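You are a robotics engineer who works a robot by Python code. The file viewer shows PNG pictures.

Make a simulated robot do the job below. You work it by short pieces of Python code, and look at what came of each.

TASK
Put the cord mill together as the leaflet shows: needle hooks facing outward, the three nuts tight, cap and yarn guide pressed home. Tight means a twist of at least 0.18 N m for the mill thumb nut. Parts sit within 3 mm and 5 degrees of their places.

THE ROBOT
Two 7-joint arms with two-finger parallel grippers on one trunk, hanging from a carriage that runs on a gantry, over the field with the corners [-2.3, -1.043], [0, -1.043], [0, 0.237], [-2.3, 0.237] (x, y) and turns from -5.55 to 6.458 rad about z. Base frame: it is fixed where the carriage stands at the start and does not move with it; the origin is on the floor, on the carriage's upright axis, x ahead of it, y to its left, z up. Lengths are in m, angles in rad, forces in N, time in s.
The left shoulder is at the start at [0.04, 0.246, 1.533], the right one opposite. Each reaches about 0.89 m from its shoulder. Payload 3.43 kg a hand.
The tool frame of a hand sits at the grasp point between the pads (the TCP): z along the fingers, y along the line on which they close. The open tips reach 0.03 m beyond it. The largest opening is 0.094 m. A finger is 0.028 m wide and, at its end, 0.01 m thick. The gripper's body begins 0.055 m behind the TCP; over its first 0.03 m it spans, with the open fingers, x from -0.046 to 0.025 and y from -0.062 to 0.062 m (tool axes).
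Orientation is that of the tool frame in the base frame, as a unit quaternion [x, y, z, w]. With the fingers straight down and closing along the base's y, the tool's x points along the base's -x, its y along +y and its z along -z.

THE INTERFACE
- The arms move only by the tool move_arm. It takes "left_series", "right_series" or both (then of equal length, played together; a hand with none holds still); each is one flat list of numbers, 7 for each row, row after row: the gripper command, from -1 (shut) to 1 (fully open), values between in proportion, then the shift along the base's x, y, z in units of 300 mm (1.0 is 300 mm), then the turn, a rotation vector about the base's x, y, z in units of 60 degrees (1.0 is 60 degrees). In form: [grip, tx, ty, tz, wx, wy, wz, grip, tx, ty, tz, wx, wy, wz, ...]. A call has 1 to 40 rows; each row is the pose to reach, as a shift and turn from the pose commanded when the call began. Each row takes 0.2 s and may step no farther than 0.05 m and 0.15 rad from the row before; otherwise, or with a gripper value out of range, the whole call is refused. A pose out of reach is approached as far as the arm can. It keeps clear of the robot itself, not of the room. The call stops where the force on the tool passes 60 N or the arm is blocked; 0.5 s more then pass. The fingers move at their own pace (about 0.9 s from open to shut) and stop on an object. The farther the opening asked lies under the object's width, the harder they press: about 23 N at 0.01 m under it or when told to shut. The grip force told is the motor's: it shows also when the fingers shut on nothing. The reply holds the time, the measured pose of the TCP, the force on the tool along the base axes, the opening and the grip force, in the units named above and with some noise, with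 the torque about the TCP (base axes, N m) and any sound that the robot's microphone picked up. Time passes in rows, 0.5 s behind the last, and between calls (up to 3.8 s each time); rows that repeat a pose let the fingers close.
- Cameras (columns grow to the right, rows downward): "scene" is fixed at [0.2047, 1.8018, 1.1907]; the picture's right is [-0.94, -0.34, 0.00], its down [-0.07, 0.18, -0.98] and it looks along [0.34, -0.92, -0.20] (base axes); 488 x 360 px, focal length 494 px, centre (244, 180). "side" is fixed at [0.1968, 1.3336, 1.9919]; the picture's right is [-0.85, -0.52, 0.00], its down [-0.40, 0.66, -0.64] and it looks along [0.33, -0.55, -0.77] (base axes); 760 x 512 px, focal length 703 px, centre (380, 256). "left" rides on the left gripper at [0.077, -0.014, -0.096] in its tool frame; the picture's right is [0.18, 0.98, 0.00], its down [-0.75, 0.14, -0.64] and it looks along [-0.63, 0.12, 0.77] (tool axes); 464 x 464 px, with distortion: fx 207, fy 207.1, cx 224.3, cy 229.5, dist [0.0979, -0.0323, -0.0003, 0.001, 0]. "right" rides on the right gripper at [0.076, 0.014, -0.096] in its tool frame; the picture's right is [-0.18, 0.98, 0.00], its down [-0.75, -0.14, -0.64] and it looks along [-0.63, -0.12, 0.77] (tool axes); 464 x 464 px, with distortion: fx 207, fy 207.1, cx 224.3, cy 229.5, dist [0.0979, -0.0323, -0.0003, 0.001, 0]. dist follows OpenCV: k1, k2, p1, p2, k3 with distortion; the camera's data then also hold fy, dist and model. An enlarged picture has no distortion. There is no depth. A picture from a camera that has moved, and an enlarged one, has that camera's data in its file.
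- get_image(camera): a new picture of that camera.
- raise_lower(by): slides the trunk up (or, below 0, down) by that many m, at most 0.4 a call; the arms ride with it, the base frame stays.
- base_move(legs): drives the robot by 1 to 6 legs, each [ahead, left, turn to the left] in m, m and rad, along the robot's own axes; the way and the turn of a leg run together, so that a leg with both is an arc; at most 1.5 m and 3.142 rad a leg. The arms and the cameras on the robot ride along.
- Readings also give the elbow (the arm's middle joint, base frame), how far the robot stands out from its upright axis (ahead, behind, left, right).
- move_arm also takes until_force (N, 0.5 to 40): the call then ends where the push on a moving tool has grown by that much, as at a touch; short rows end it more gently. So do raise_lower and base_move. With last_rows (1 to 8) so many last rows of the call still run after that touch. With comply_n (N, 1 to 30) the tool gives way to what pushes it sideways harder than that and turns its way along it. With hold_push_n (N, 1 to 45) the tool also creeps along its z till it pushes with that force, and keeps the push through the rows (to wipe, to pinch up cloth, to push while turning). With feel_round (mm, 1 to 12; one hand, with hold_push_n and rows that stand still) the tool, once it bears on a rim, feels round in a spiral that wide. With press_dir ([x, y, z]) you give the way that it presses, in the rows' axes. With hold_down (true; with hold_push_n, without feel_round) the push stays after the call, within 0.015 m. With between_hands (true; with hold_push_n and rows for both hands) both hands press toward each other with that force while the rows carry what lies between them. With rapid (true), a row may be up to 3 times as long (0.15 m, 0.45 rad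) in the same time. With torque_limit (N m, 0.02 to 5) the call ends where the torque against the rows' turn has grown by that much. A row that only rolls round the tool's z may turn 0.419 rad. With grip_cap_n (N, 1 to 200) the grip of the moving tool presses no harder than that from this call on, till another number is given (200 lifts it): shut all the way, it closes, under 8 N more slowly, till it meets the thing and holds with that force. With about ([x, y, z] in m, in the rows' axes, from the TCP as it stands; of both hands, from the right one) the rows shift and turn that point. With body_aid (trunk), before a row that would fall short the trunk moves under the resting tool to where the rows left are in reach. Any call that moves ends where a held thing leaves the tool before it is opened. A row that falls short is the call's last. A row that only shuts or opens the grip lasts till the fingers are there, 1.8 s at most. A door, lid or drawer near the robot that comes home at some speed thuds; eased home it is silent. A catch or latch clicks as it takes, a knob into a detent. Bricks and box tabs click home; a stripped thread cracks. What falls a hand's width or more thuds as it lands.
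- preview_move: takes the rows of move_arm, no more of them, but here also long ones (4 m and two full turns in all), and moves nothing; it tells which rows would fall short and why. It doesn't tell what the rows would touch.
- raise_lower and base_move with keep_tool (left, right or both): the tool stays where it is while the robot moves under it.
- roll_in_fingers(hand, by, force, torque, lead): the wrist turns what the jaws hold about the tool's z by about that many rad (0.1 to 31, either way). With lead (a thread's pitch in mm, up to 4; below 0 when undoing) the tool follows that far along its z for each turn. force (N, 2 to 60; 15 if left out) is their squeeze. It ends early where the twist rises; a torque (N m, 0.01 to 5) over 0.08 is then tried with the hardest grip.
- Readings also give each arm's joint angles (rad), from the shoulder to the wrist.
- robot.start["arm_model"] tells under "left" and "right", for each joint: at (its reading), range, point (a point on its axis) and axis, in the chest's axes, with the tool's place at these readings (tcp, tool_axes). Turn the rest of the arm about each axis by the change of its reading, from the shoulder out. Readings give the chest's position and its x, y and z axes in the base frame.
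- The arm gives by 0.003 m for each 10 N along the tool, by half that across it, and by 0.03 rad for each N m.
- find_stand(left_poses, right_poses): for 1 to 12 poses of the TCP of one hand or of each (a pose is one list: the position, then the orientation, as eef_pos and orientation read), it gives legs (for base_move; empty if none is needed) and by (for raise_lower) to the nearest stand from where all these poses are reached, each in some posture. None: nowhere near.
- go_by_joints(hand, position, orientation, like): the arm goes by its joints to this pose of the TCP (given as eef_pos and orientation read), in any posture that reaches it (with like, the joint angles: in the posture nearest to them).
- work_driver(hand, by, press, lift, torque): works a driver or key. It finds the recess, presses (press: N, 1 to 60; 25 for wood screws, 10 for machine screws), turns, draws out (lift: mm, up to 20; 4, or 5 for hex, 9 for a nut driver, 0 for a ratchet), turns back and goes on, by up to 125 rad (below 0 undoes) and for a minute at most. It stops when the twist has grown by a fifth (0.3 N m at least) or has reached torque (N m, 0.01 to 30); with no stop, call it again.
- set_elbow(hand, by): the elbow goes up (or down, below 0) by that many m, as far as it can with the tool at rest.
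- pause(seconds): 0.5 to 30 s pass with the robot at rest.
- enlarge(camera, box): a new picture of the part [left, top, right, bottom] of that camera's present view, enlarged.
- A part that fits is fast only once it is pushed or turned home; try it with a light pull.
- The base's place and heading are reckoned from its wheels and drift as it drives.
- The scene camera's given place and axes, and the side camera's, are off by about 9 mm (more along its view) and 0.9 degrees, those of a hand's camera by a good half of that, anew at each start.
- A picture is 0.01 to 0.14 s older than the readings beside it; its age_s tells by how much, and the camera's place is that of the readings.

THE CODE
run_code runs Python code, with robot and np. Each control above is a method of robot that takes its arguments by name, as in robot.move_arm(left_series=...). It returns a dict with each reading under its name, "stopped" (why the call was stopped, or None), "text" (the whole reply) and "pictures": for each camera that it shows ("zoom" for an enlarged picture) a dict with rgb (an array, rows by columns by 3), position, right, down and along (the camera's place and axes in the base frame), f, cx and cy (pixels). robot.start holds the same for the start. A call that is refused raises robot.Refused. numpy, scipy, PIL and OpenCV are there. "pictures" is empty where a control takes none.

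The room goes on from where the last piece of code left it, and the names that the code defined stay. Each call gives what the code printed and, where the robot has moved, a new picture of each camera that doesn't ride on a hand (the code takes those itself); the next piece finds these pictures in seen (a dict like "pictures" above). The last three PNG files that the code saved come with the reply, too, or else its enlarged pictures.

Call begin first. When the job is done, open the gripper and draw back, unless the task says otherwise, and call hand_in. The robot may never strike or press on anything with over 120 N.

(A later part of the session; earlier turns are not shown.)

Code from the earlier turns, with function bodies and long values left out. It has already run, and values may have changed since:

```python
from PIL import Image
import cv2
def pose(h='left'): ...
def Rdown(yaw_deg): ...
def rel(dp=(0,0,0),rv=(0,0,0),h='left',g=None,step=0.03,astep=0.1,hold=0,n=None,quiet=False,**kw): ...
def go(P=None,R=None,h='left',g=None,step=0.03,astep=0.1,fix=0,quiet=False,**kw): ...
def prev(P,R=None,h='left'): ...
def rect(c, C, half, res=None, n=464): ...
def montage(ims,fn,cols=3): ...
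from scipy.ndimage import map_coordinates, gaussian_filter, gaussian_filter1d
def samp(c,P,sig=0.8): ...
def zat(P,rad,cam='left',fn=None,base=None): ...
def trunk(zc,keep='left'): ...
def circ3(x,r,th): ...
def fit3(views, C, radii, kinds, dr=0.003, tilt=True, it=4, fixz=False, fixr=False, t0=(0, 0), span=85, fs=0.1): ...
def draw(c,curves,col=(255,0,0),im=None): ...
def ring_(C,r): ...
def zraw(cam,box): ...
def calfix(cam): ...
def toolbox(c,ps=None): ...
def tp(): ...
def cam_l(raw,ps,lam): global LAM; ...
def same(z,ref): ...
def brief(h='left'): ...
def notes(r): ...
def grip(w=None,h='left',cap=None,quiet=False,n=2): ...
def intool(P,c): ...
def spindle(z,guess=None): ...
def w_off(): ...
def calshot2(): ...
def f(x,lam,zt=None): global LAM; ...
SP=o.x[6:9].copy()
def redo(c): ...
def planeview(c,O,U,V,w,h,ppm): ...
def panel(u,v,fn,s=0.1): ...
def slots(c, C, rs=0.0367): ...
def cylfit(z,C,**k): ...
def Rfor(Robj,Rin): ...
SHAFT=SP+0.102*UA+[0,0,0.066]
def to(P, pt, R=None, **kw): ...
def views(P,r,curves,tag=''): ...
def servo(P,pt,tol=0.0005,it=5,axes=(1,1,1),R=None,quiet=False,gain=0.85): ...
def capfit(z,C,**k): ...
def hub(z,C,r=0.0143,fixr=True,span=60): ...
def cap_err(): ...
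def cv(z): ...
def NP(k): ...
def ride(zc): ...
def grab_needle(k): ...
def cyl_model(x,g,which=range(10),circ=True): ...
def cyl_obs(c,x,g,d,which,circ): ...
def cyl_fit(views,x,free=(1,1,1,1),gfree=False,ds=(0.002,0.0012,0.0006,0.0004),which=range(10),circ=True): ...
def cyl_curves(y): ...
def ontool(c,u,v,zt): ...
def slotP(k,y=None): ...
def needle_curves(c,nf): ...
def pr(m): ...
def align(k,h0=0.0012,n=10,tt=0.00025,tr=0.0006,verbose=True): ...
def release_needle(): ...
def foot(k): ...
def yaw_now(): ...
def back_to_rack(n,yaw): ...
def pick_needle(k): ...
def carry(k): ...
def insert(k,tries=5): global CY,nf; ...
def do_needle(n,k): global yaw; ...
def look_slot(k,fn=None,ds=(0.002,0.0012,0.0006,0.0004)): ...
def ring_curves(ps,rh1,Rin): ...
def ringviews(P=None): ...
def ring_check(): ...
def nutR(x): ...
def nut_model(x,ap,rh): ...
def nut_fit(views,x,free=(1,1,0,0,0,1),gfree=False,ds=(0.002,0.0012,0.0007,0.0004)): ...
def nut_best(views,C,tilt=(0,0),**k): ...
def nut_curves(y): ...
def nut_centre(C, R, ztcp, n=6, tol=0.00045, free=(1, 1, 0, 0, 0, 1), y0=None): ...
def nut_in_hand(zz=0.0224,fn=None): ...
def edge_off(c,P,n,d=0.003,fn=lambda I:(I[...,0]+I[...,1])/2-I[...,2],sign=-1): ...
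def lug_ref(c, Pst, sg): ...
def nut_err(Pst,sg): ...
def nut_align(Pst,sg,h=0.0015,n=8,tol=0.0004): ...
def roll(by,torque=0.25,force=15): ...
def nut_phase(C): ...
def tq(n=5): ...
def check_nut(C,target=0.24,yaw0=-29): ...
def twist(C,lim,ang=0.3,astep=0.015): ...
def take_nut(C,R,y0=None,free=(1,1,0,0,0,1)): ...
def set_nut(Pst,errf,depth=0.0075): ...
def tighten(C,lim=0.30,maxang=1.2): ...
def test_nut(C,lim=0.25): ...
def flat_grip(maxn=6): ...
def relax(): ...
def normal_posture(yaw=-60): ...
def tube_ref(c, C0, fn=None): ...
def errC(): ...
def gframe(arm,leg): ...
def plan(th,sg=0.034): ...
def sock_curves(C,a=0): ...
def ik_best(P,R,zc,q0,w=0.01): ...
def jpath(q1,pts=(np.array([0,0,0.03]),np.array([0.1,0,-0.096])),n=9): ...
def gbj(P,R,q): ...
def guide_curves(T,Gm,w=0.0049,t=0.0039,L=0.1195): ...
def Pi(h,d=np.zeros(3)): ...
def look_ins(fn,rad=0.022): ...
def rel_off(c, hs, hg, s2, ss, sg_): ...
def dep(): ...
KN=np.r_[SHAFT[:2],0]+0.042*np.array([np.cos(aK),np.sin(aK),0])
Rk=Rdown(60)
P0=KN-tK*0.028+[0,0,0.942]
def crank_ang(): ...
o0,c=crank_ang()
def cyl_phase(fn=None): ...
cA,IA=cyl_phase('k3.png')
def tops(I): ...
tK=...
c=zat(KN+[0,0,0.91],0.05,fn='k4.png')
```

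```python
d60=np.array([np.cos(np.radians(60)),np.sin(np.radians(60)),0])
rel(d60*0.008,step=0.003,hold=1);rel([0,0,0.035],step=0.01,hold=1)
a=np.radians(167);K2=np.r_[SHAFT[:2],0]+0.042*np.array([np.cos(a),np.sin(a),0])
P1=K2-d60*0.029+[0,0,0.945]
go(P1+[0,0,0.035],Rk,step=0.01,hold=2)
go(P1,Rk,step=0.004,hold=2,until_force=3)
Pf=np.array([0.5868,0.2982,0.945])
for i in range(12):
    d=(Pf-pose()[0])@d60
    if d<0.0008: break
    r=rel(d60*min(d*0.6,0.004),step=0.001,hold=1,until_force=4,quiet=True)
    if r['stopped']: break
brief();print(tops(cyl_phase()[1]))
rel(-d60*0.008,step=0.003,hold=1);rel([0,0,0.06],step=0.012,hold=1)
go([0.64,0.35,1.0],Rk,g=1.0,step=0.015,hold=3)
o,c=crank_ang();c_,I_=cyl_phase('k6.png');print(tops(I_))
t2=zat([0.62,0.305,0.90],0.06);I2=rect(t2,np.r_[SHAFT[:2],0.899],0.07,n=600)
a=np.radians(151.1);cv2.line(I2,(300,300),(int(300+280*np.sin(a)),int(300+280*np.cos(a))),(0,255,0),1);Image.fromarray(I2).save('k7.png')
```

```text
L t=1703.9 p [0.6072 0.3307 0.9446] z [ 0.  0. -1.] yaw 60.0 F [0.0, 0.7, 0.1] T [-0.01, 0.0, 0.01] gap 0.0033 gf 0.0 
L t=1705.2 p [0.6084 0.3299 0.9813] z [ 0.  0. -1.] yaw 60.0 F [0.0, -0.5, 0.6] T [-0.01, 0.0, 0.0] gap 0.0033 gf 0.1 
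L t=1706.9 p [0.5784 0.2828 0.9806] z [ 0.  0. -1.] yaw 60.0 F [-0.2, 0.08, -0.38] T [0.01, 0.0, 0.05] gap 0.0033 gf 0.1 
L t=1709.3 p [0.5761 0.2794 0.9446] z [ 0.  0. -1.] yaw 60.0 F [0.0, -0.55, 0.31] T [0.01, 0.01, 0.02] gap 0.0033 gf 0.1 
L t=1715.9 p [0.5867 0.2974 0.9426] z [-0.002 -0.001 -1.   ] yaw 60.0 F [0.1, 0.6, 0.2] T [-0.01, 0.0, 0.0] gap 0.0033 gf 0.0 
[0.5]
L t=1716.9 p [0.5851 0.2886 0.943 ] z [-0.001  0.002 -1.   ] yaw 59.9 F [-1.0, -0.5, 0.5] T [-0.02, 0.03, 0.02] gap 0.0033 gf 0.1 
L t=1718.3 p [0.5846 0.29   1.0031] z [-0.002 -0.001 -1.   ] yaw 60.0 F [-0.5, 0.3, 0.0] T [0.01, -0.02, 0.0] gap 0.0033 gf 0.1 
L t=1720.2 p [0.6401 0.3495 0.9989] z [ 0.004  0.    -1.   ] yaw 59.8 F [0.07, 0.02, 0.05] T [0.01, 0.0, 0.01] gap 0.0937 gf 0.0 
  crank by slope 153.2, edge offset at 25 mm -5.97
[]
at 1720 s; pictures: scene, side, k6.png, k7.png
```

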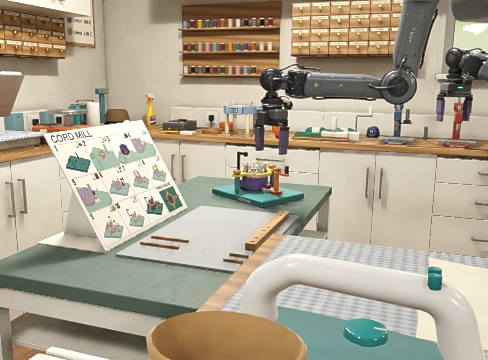

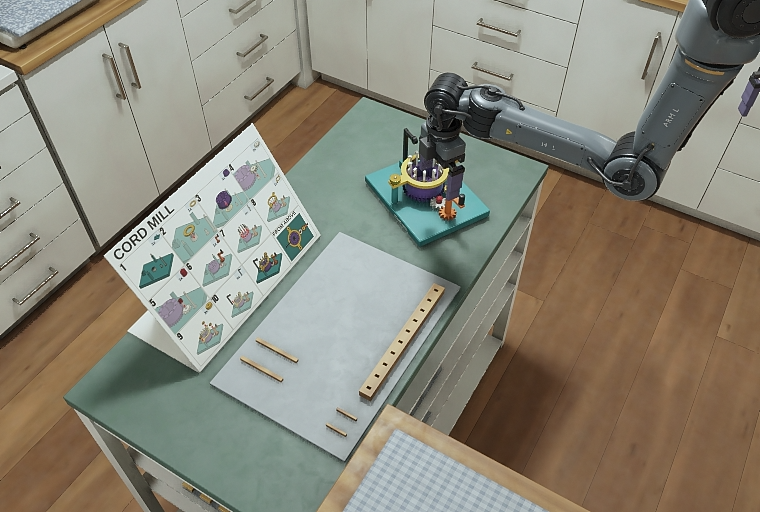

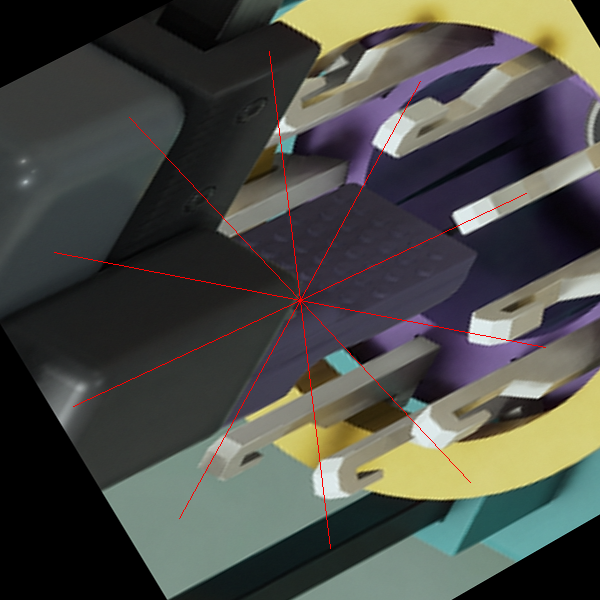

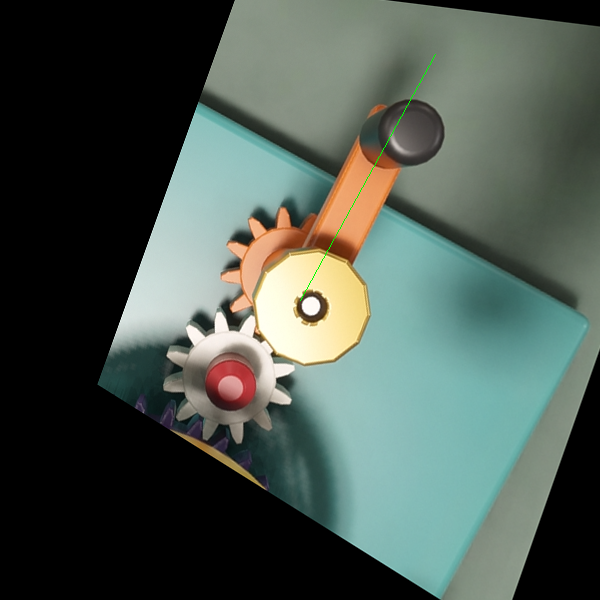

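```python
ride(1.545)
go([0.56,0.0,1.08],Rdown(60),g=1.0,step=0.025,hold=2) if 'every row is in reach' in prev([0.56,0.0,1.08],Rdown(60))['text'] else go([0.64,0.02,1.05],Rdown(60),g=1.0,step=0.025,hold=2)
s=zat([0.72,0.25,0.885],0.085,'scene');s2=zat([0.72,0.25,0.88],0.105,'side')
Image.fromarray(cv2.resize(s['rgb'],None,fx=2,fy=2,interpolation=cv2.INTER_CUBIC)).save('z1.png');Image.fromarray(s2['rgb']).save('z2.png')
now=robot.get_image(camera='side')['pictures']['side']['rgb'];st0=robot.start['pictures']['side']['rgb']
montage([st0[80:480,80:580],now[80:480,80:580]],'z3.png')
```

```text
every row is in reach
L t=1724.7 p [ 0.5629 -0.0008  1.0816] z [-0.003  0.001 -1.   ] yaw 59.9 F [-0.31, -0.27, -0.38] T [0.0, -0.05, 0.01] gap 0.0937 gf 0.1
at 1725 s; pictures: scene, side, z1.png, z2.png, z3.png
```

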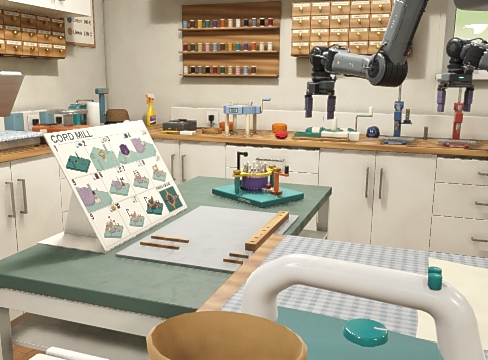

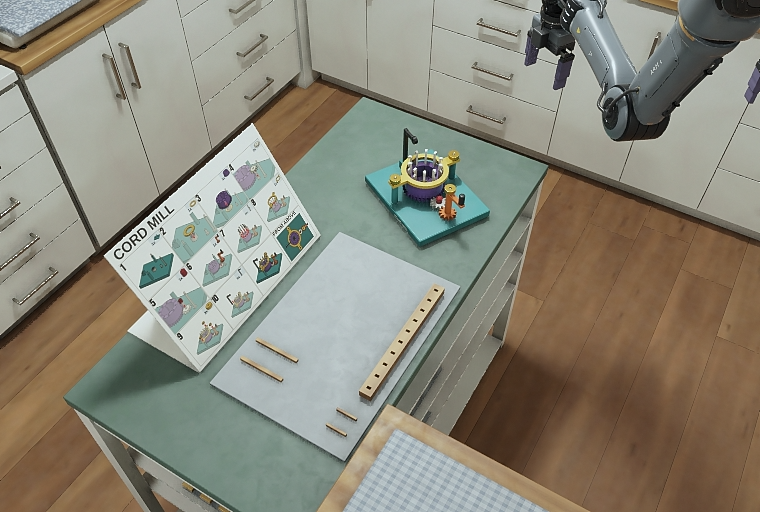

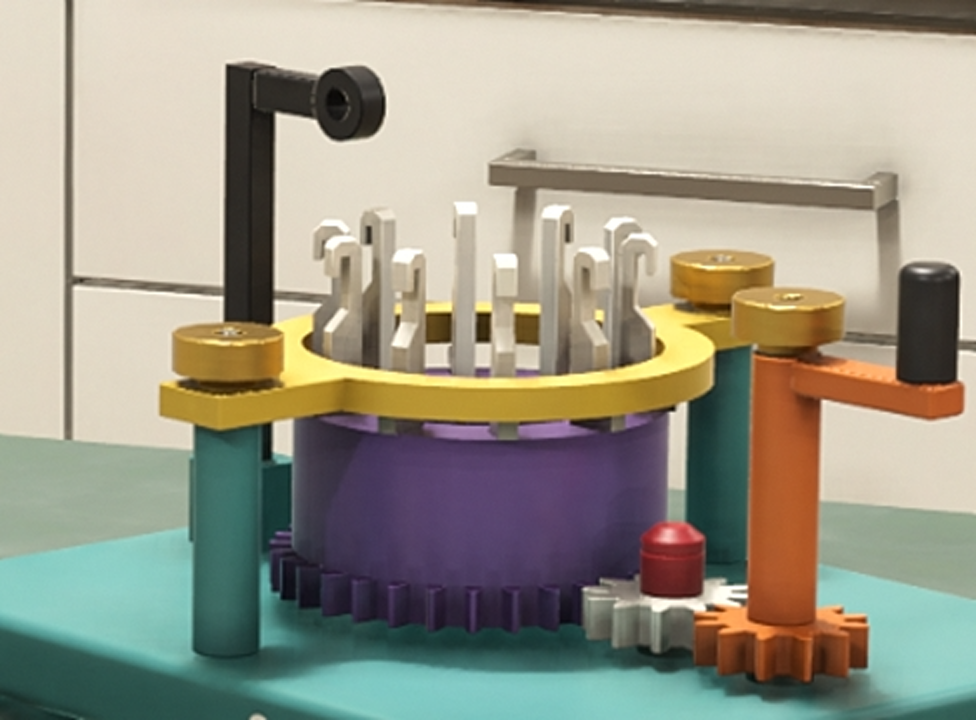

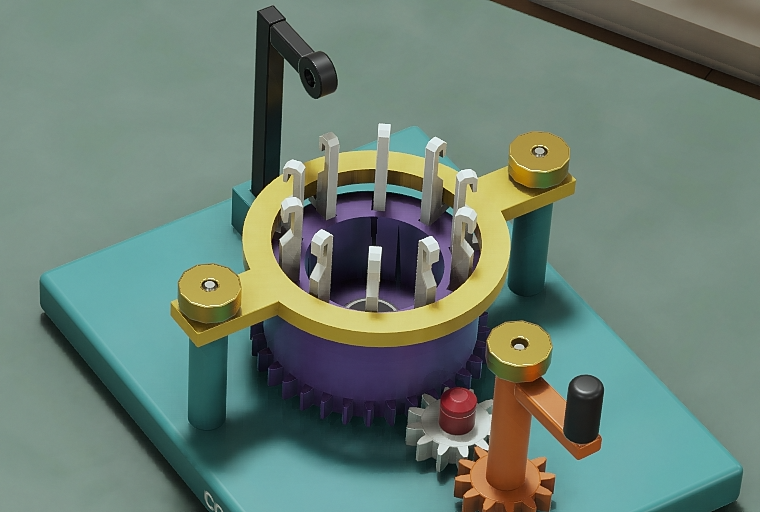

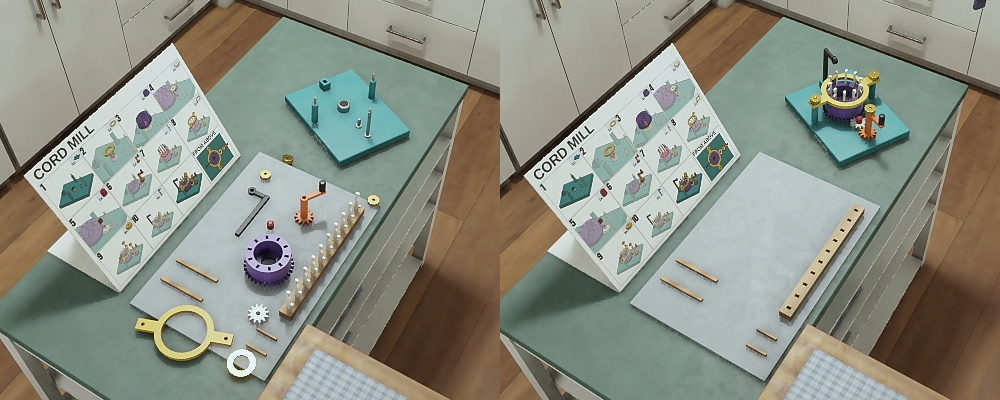

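Request:
hand_in()

```text
Handed in.
```

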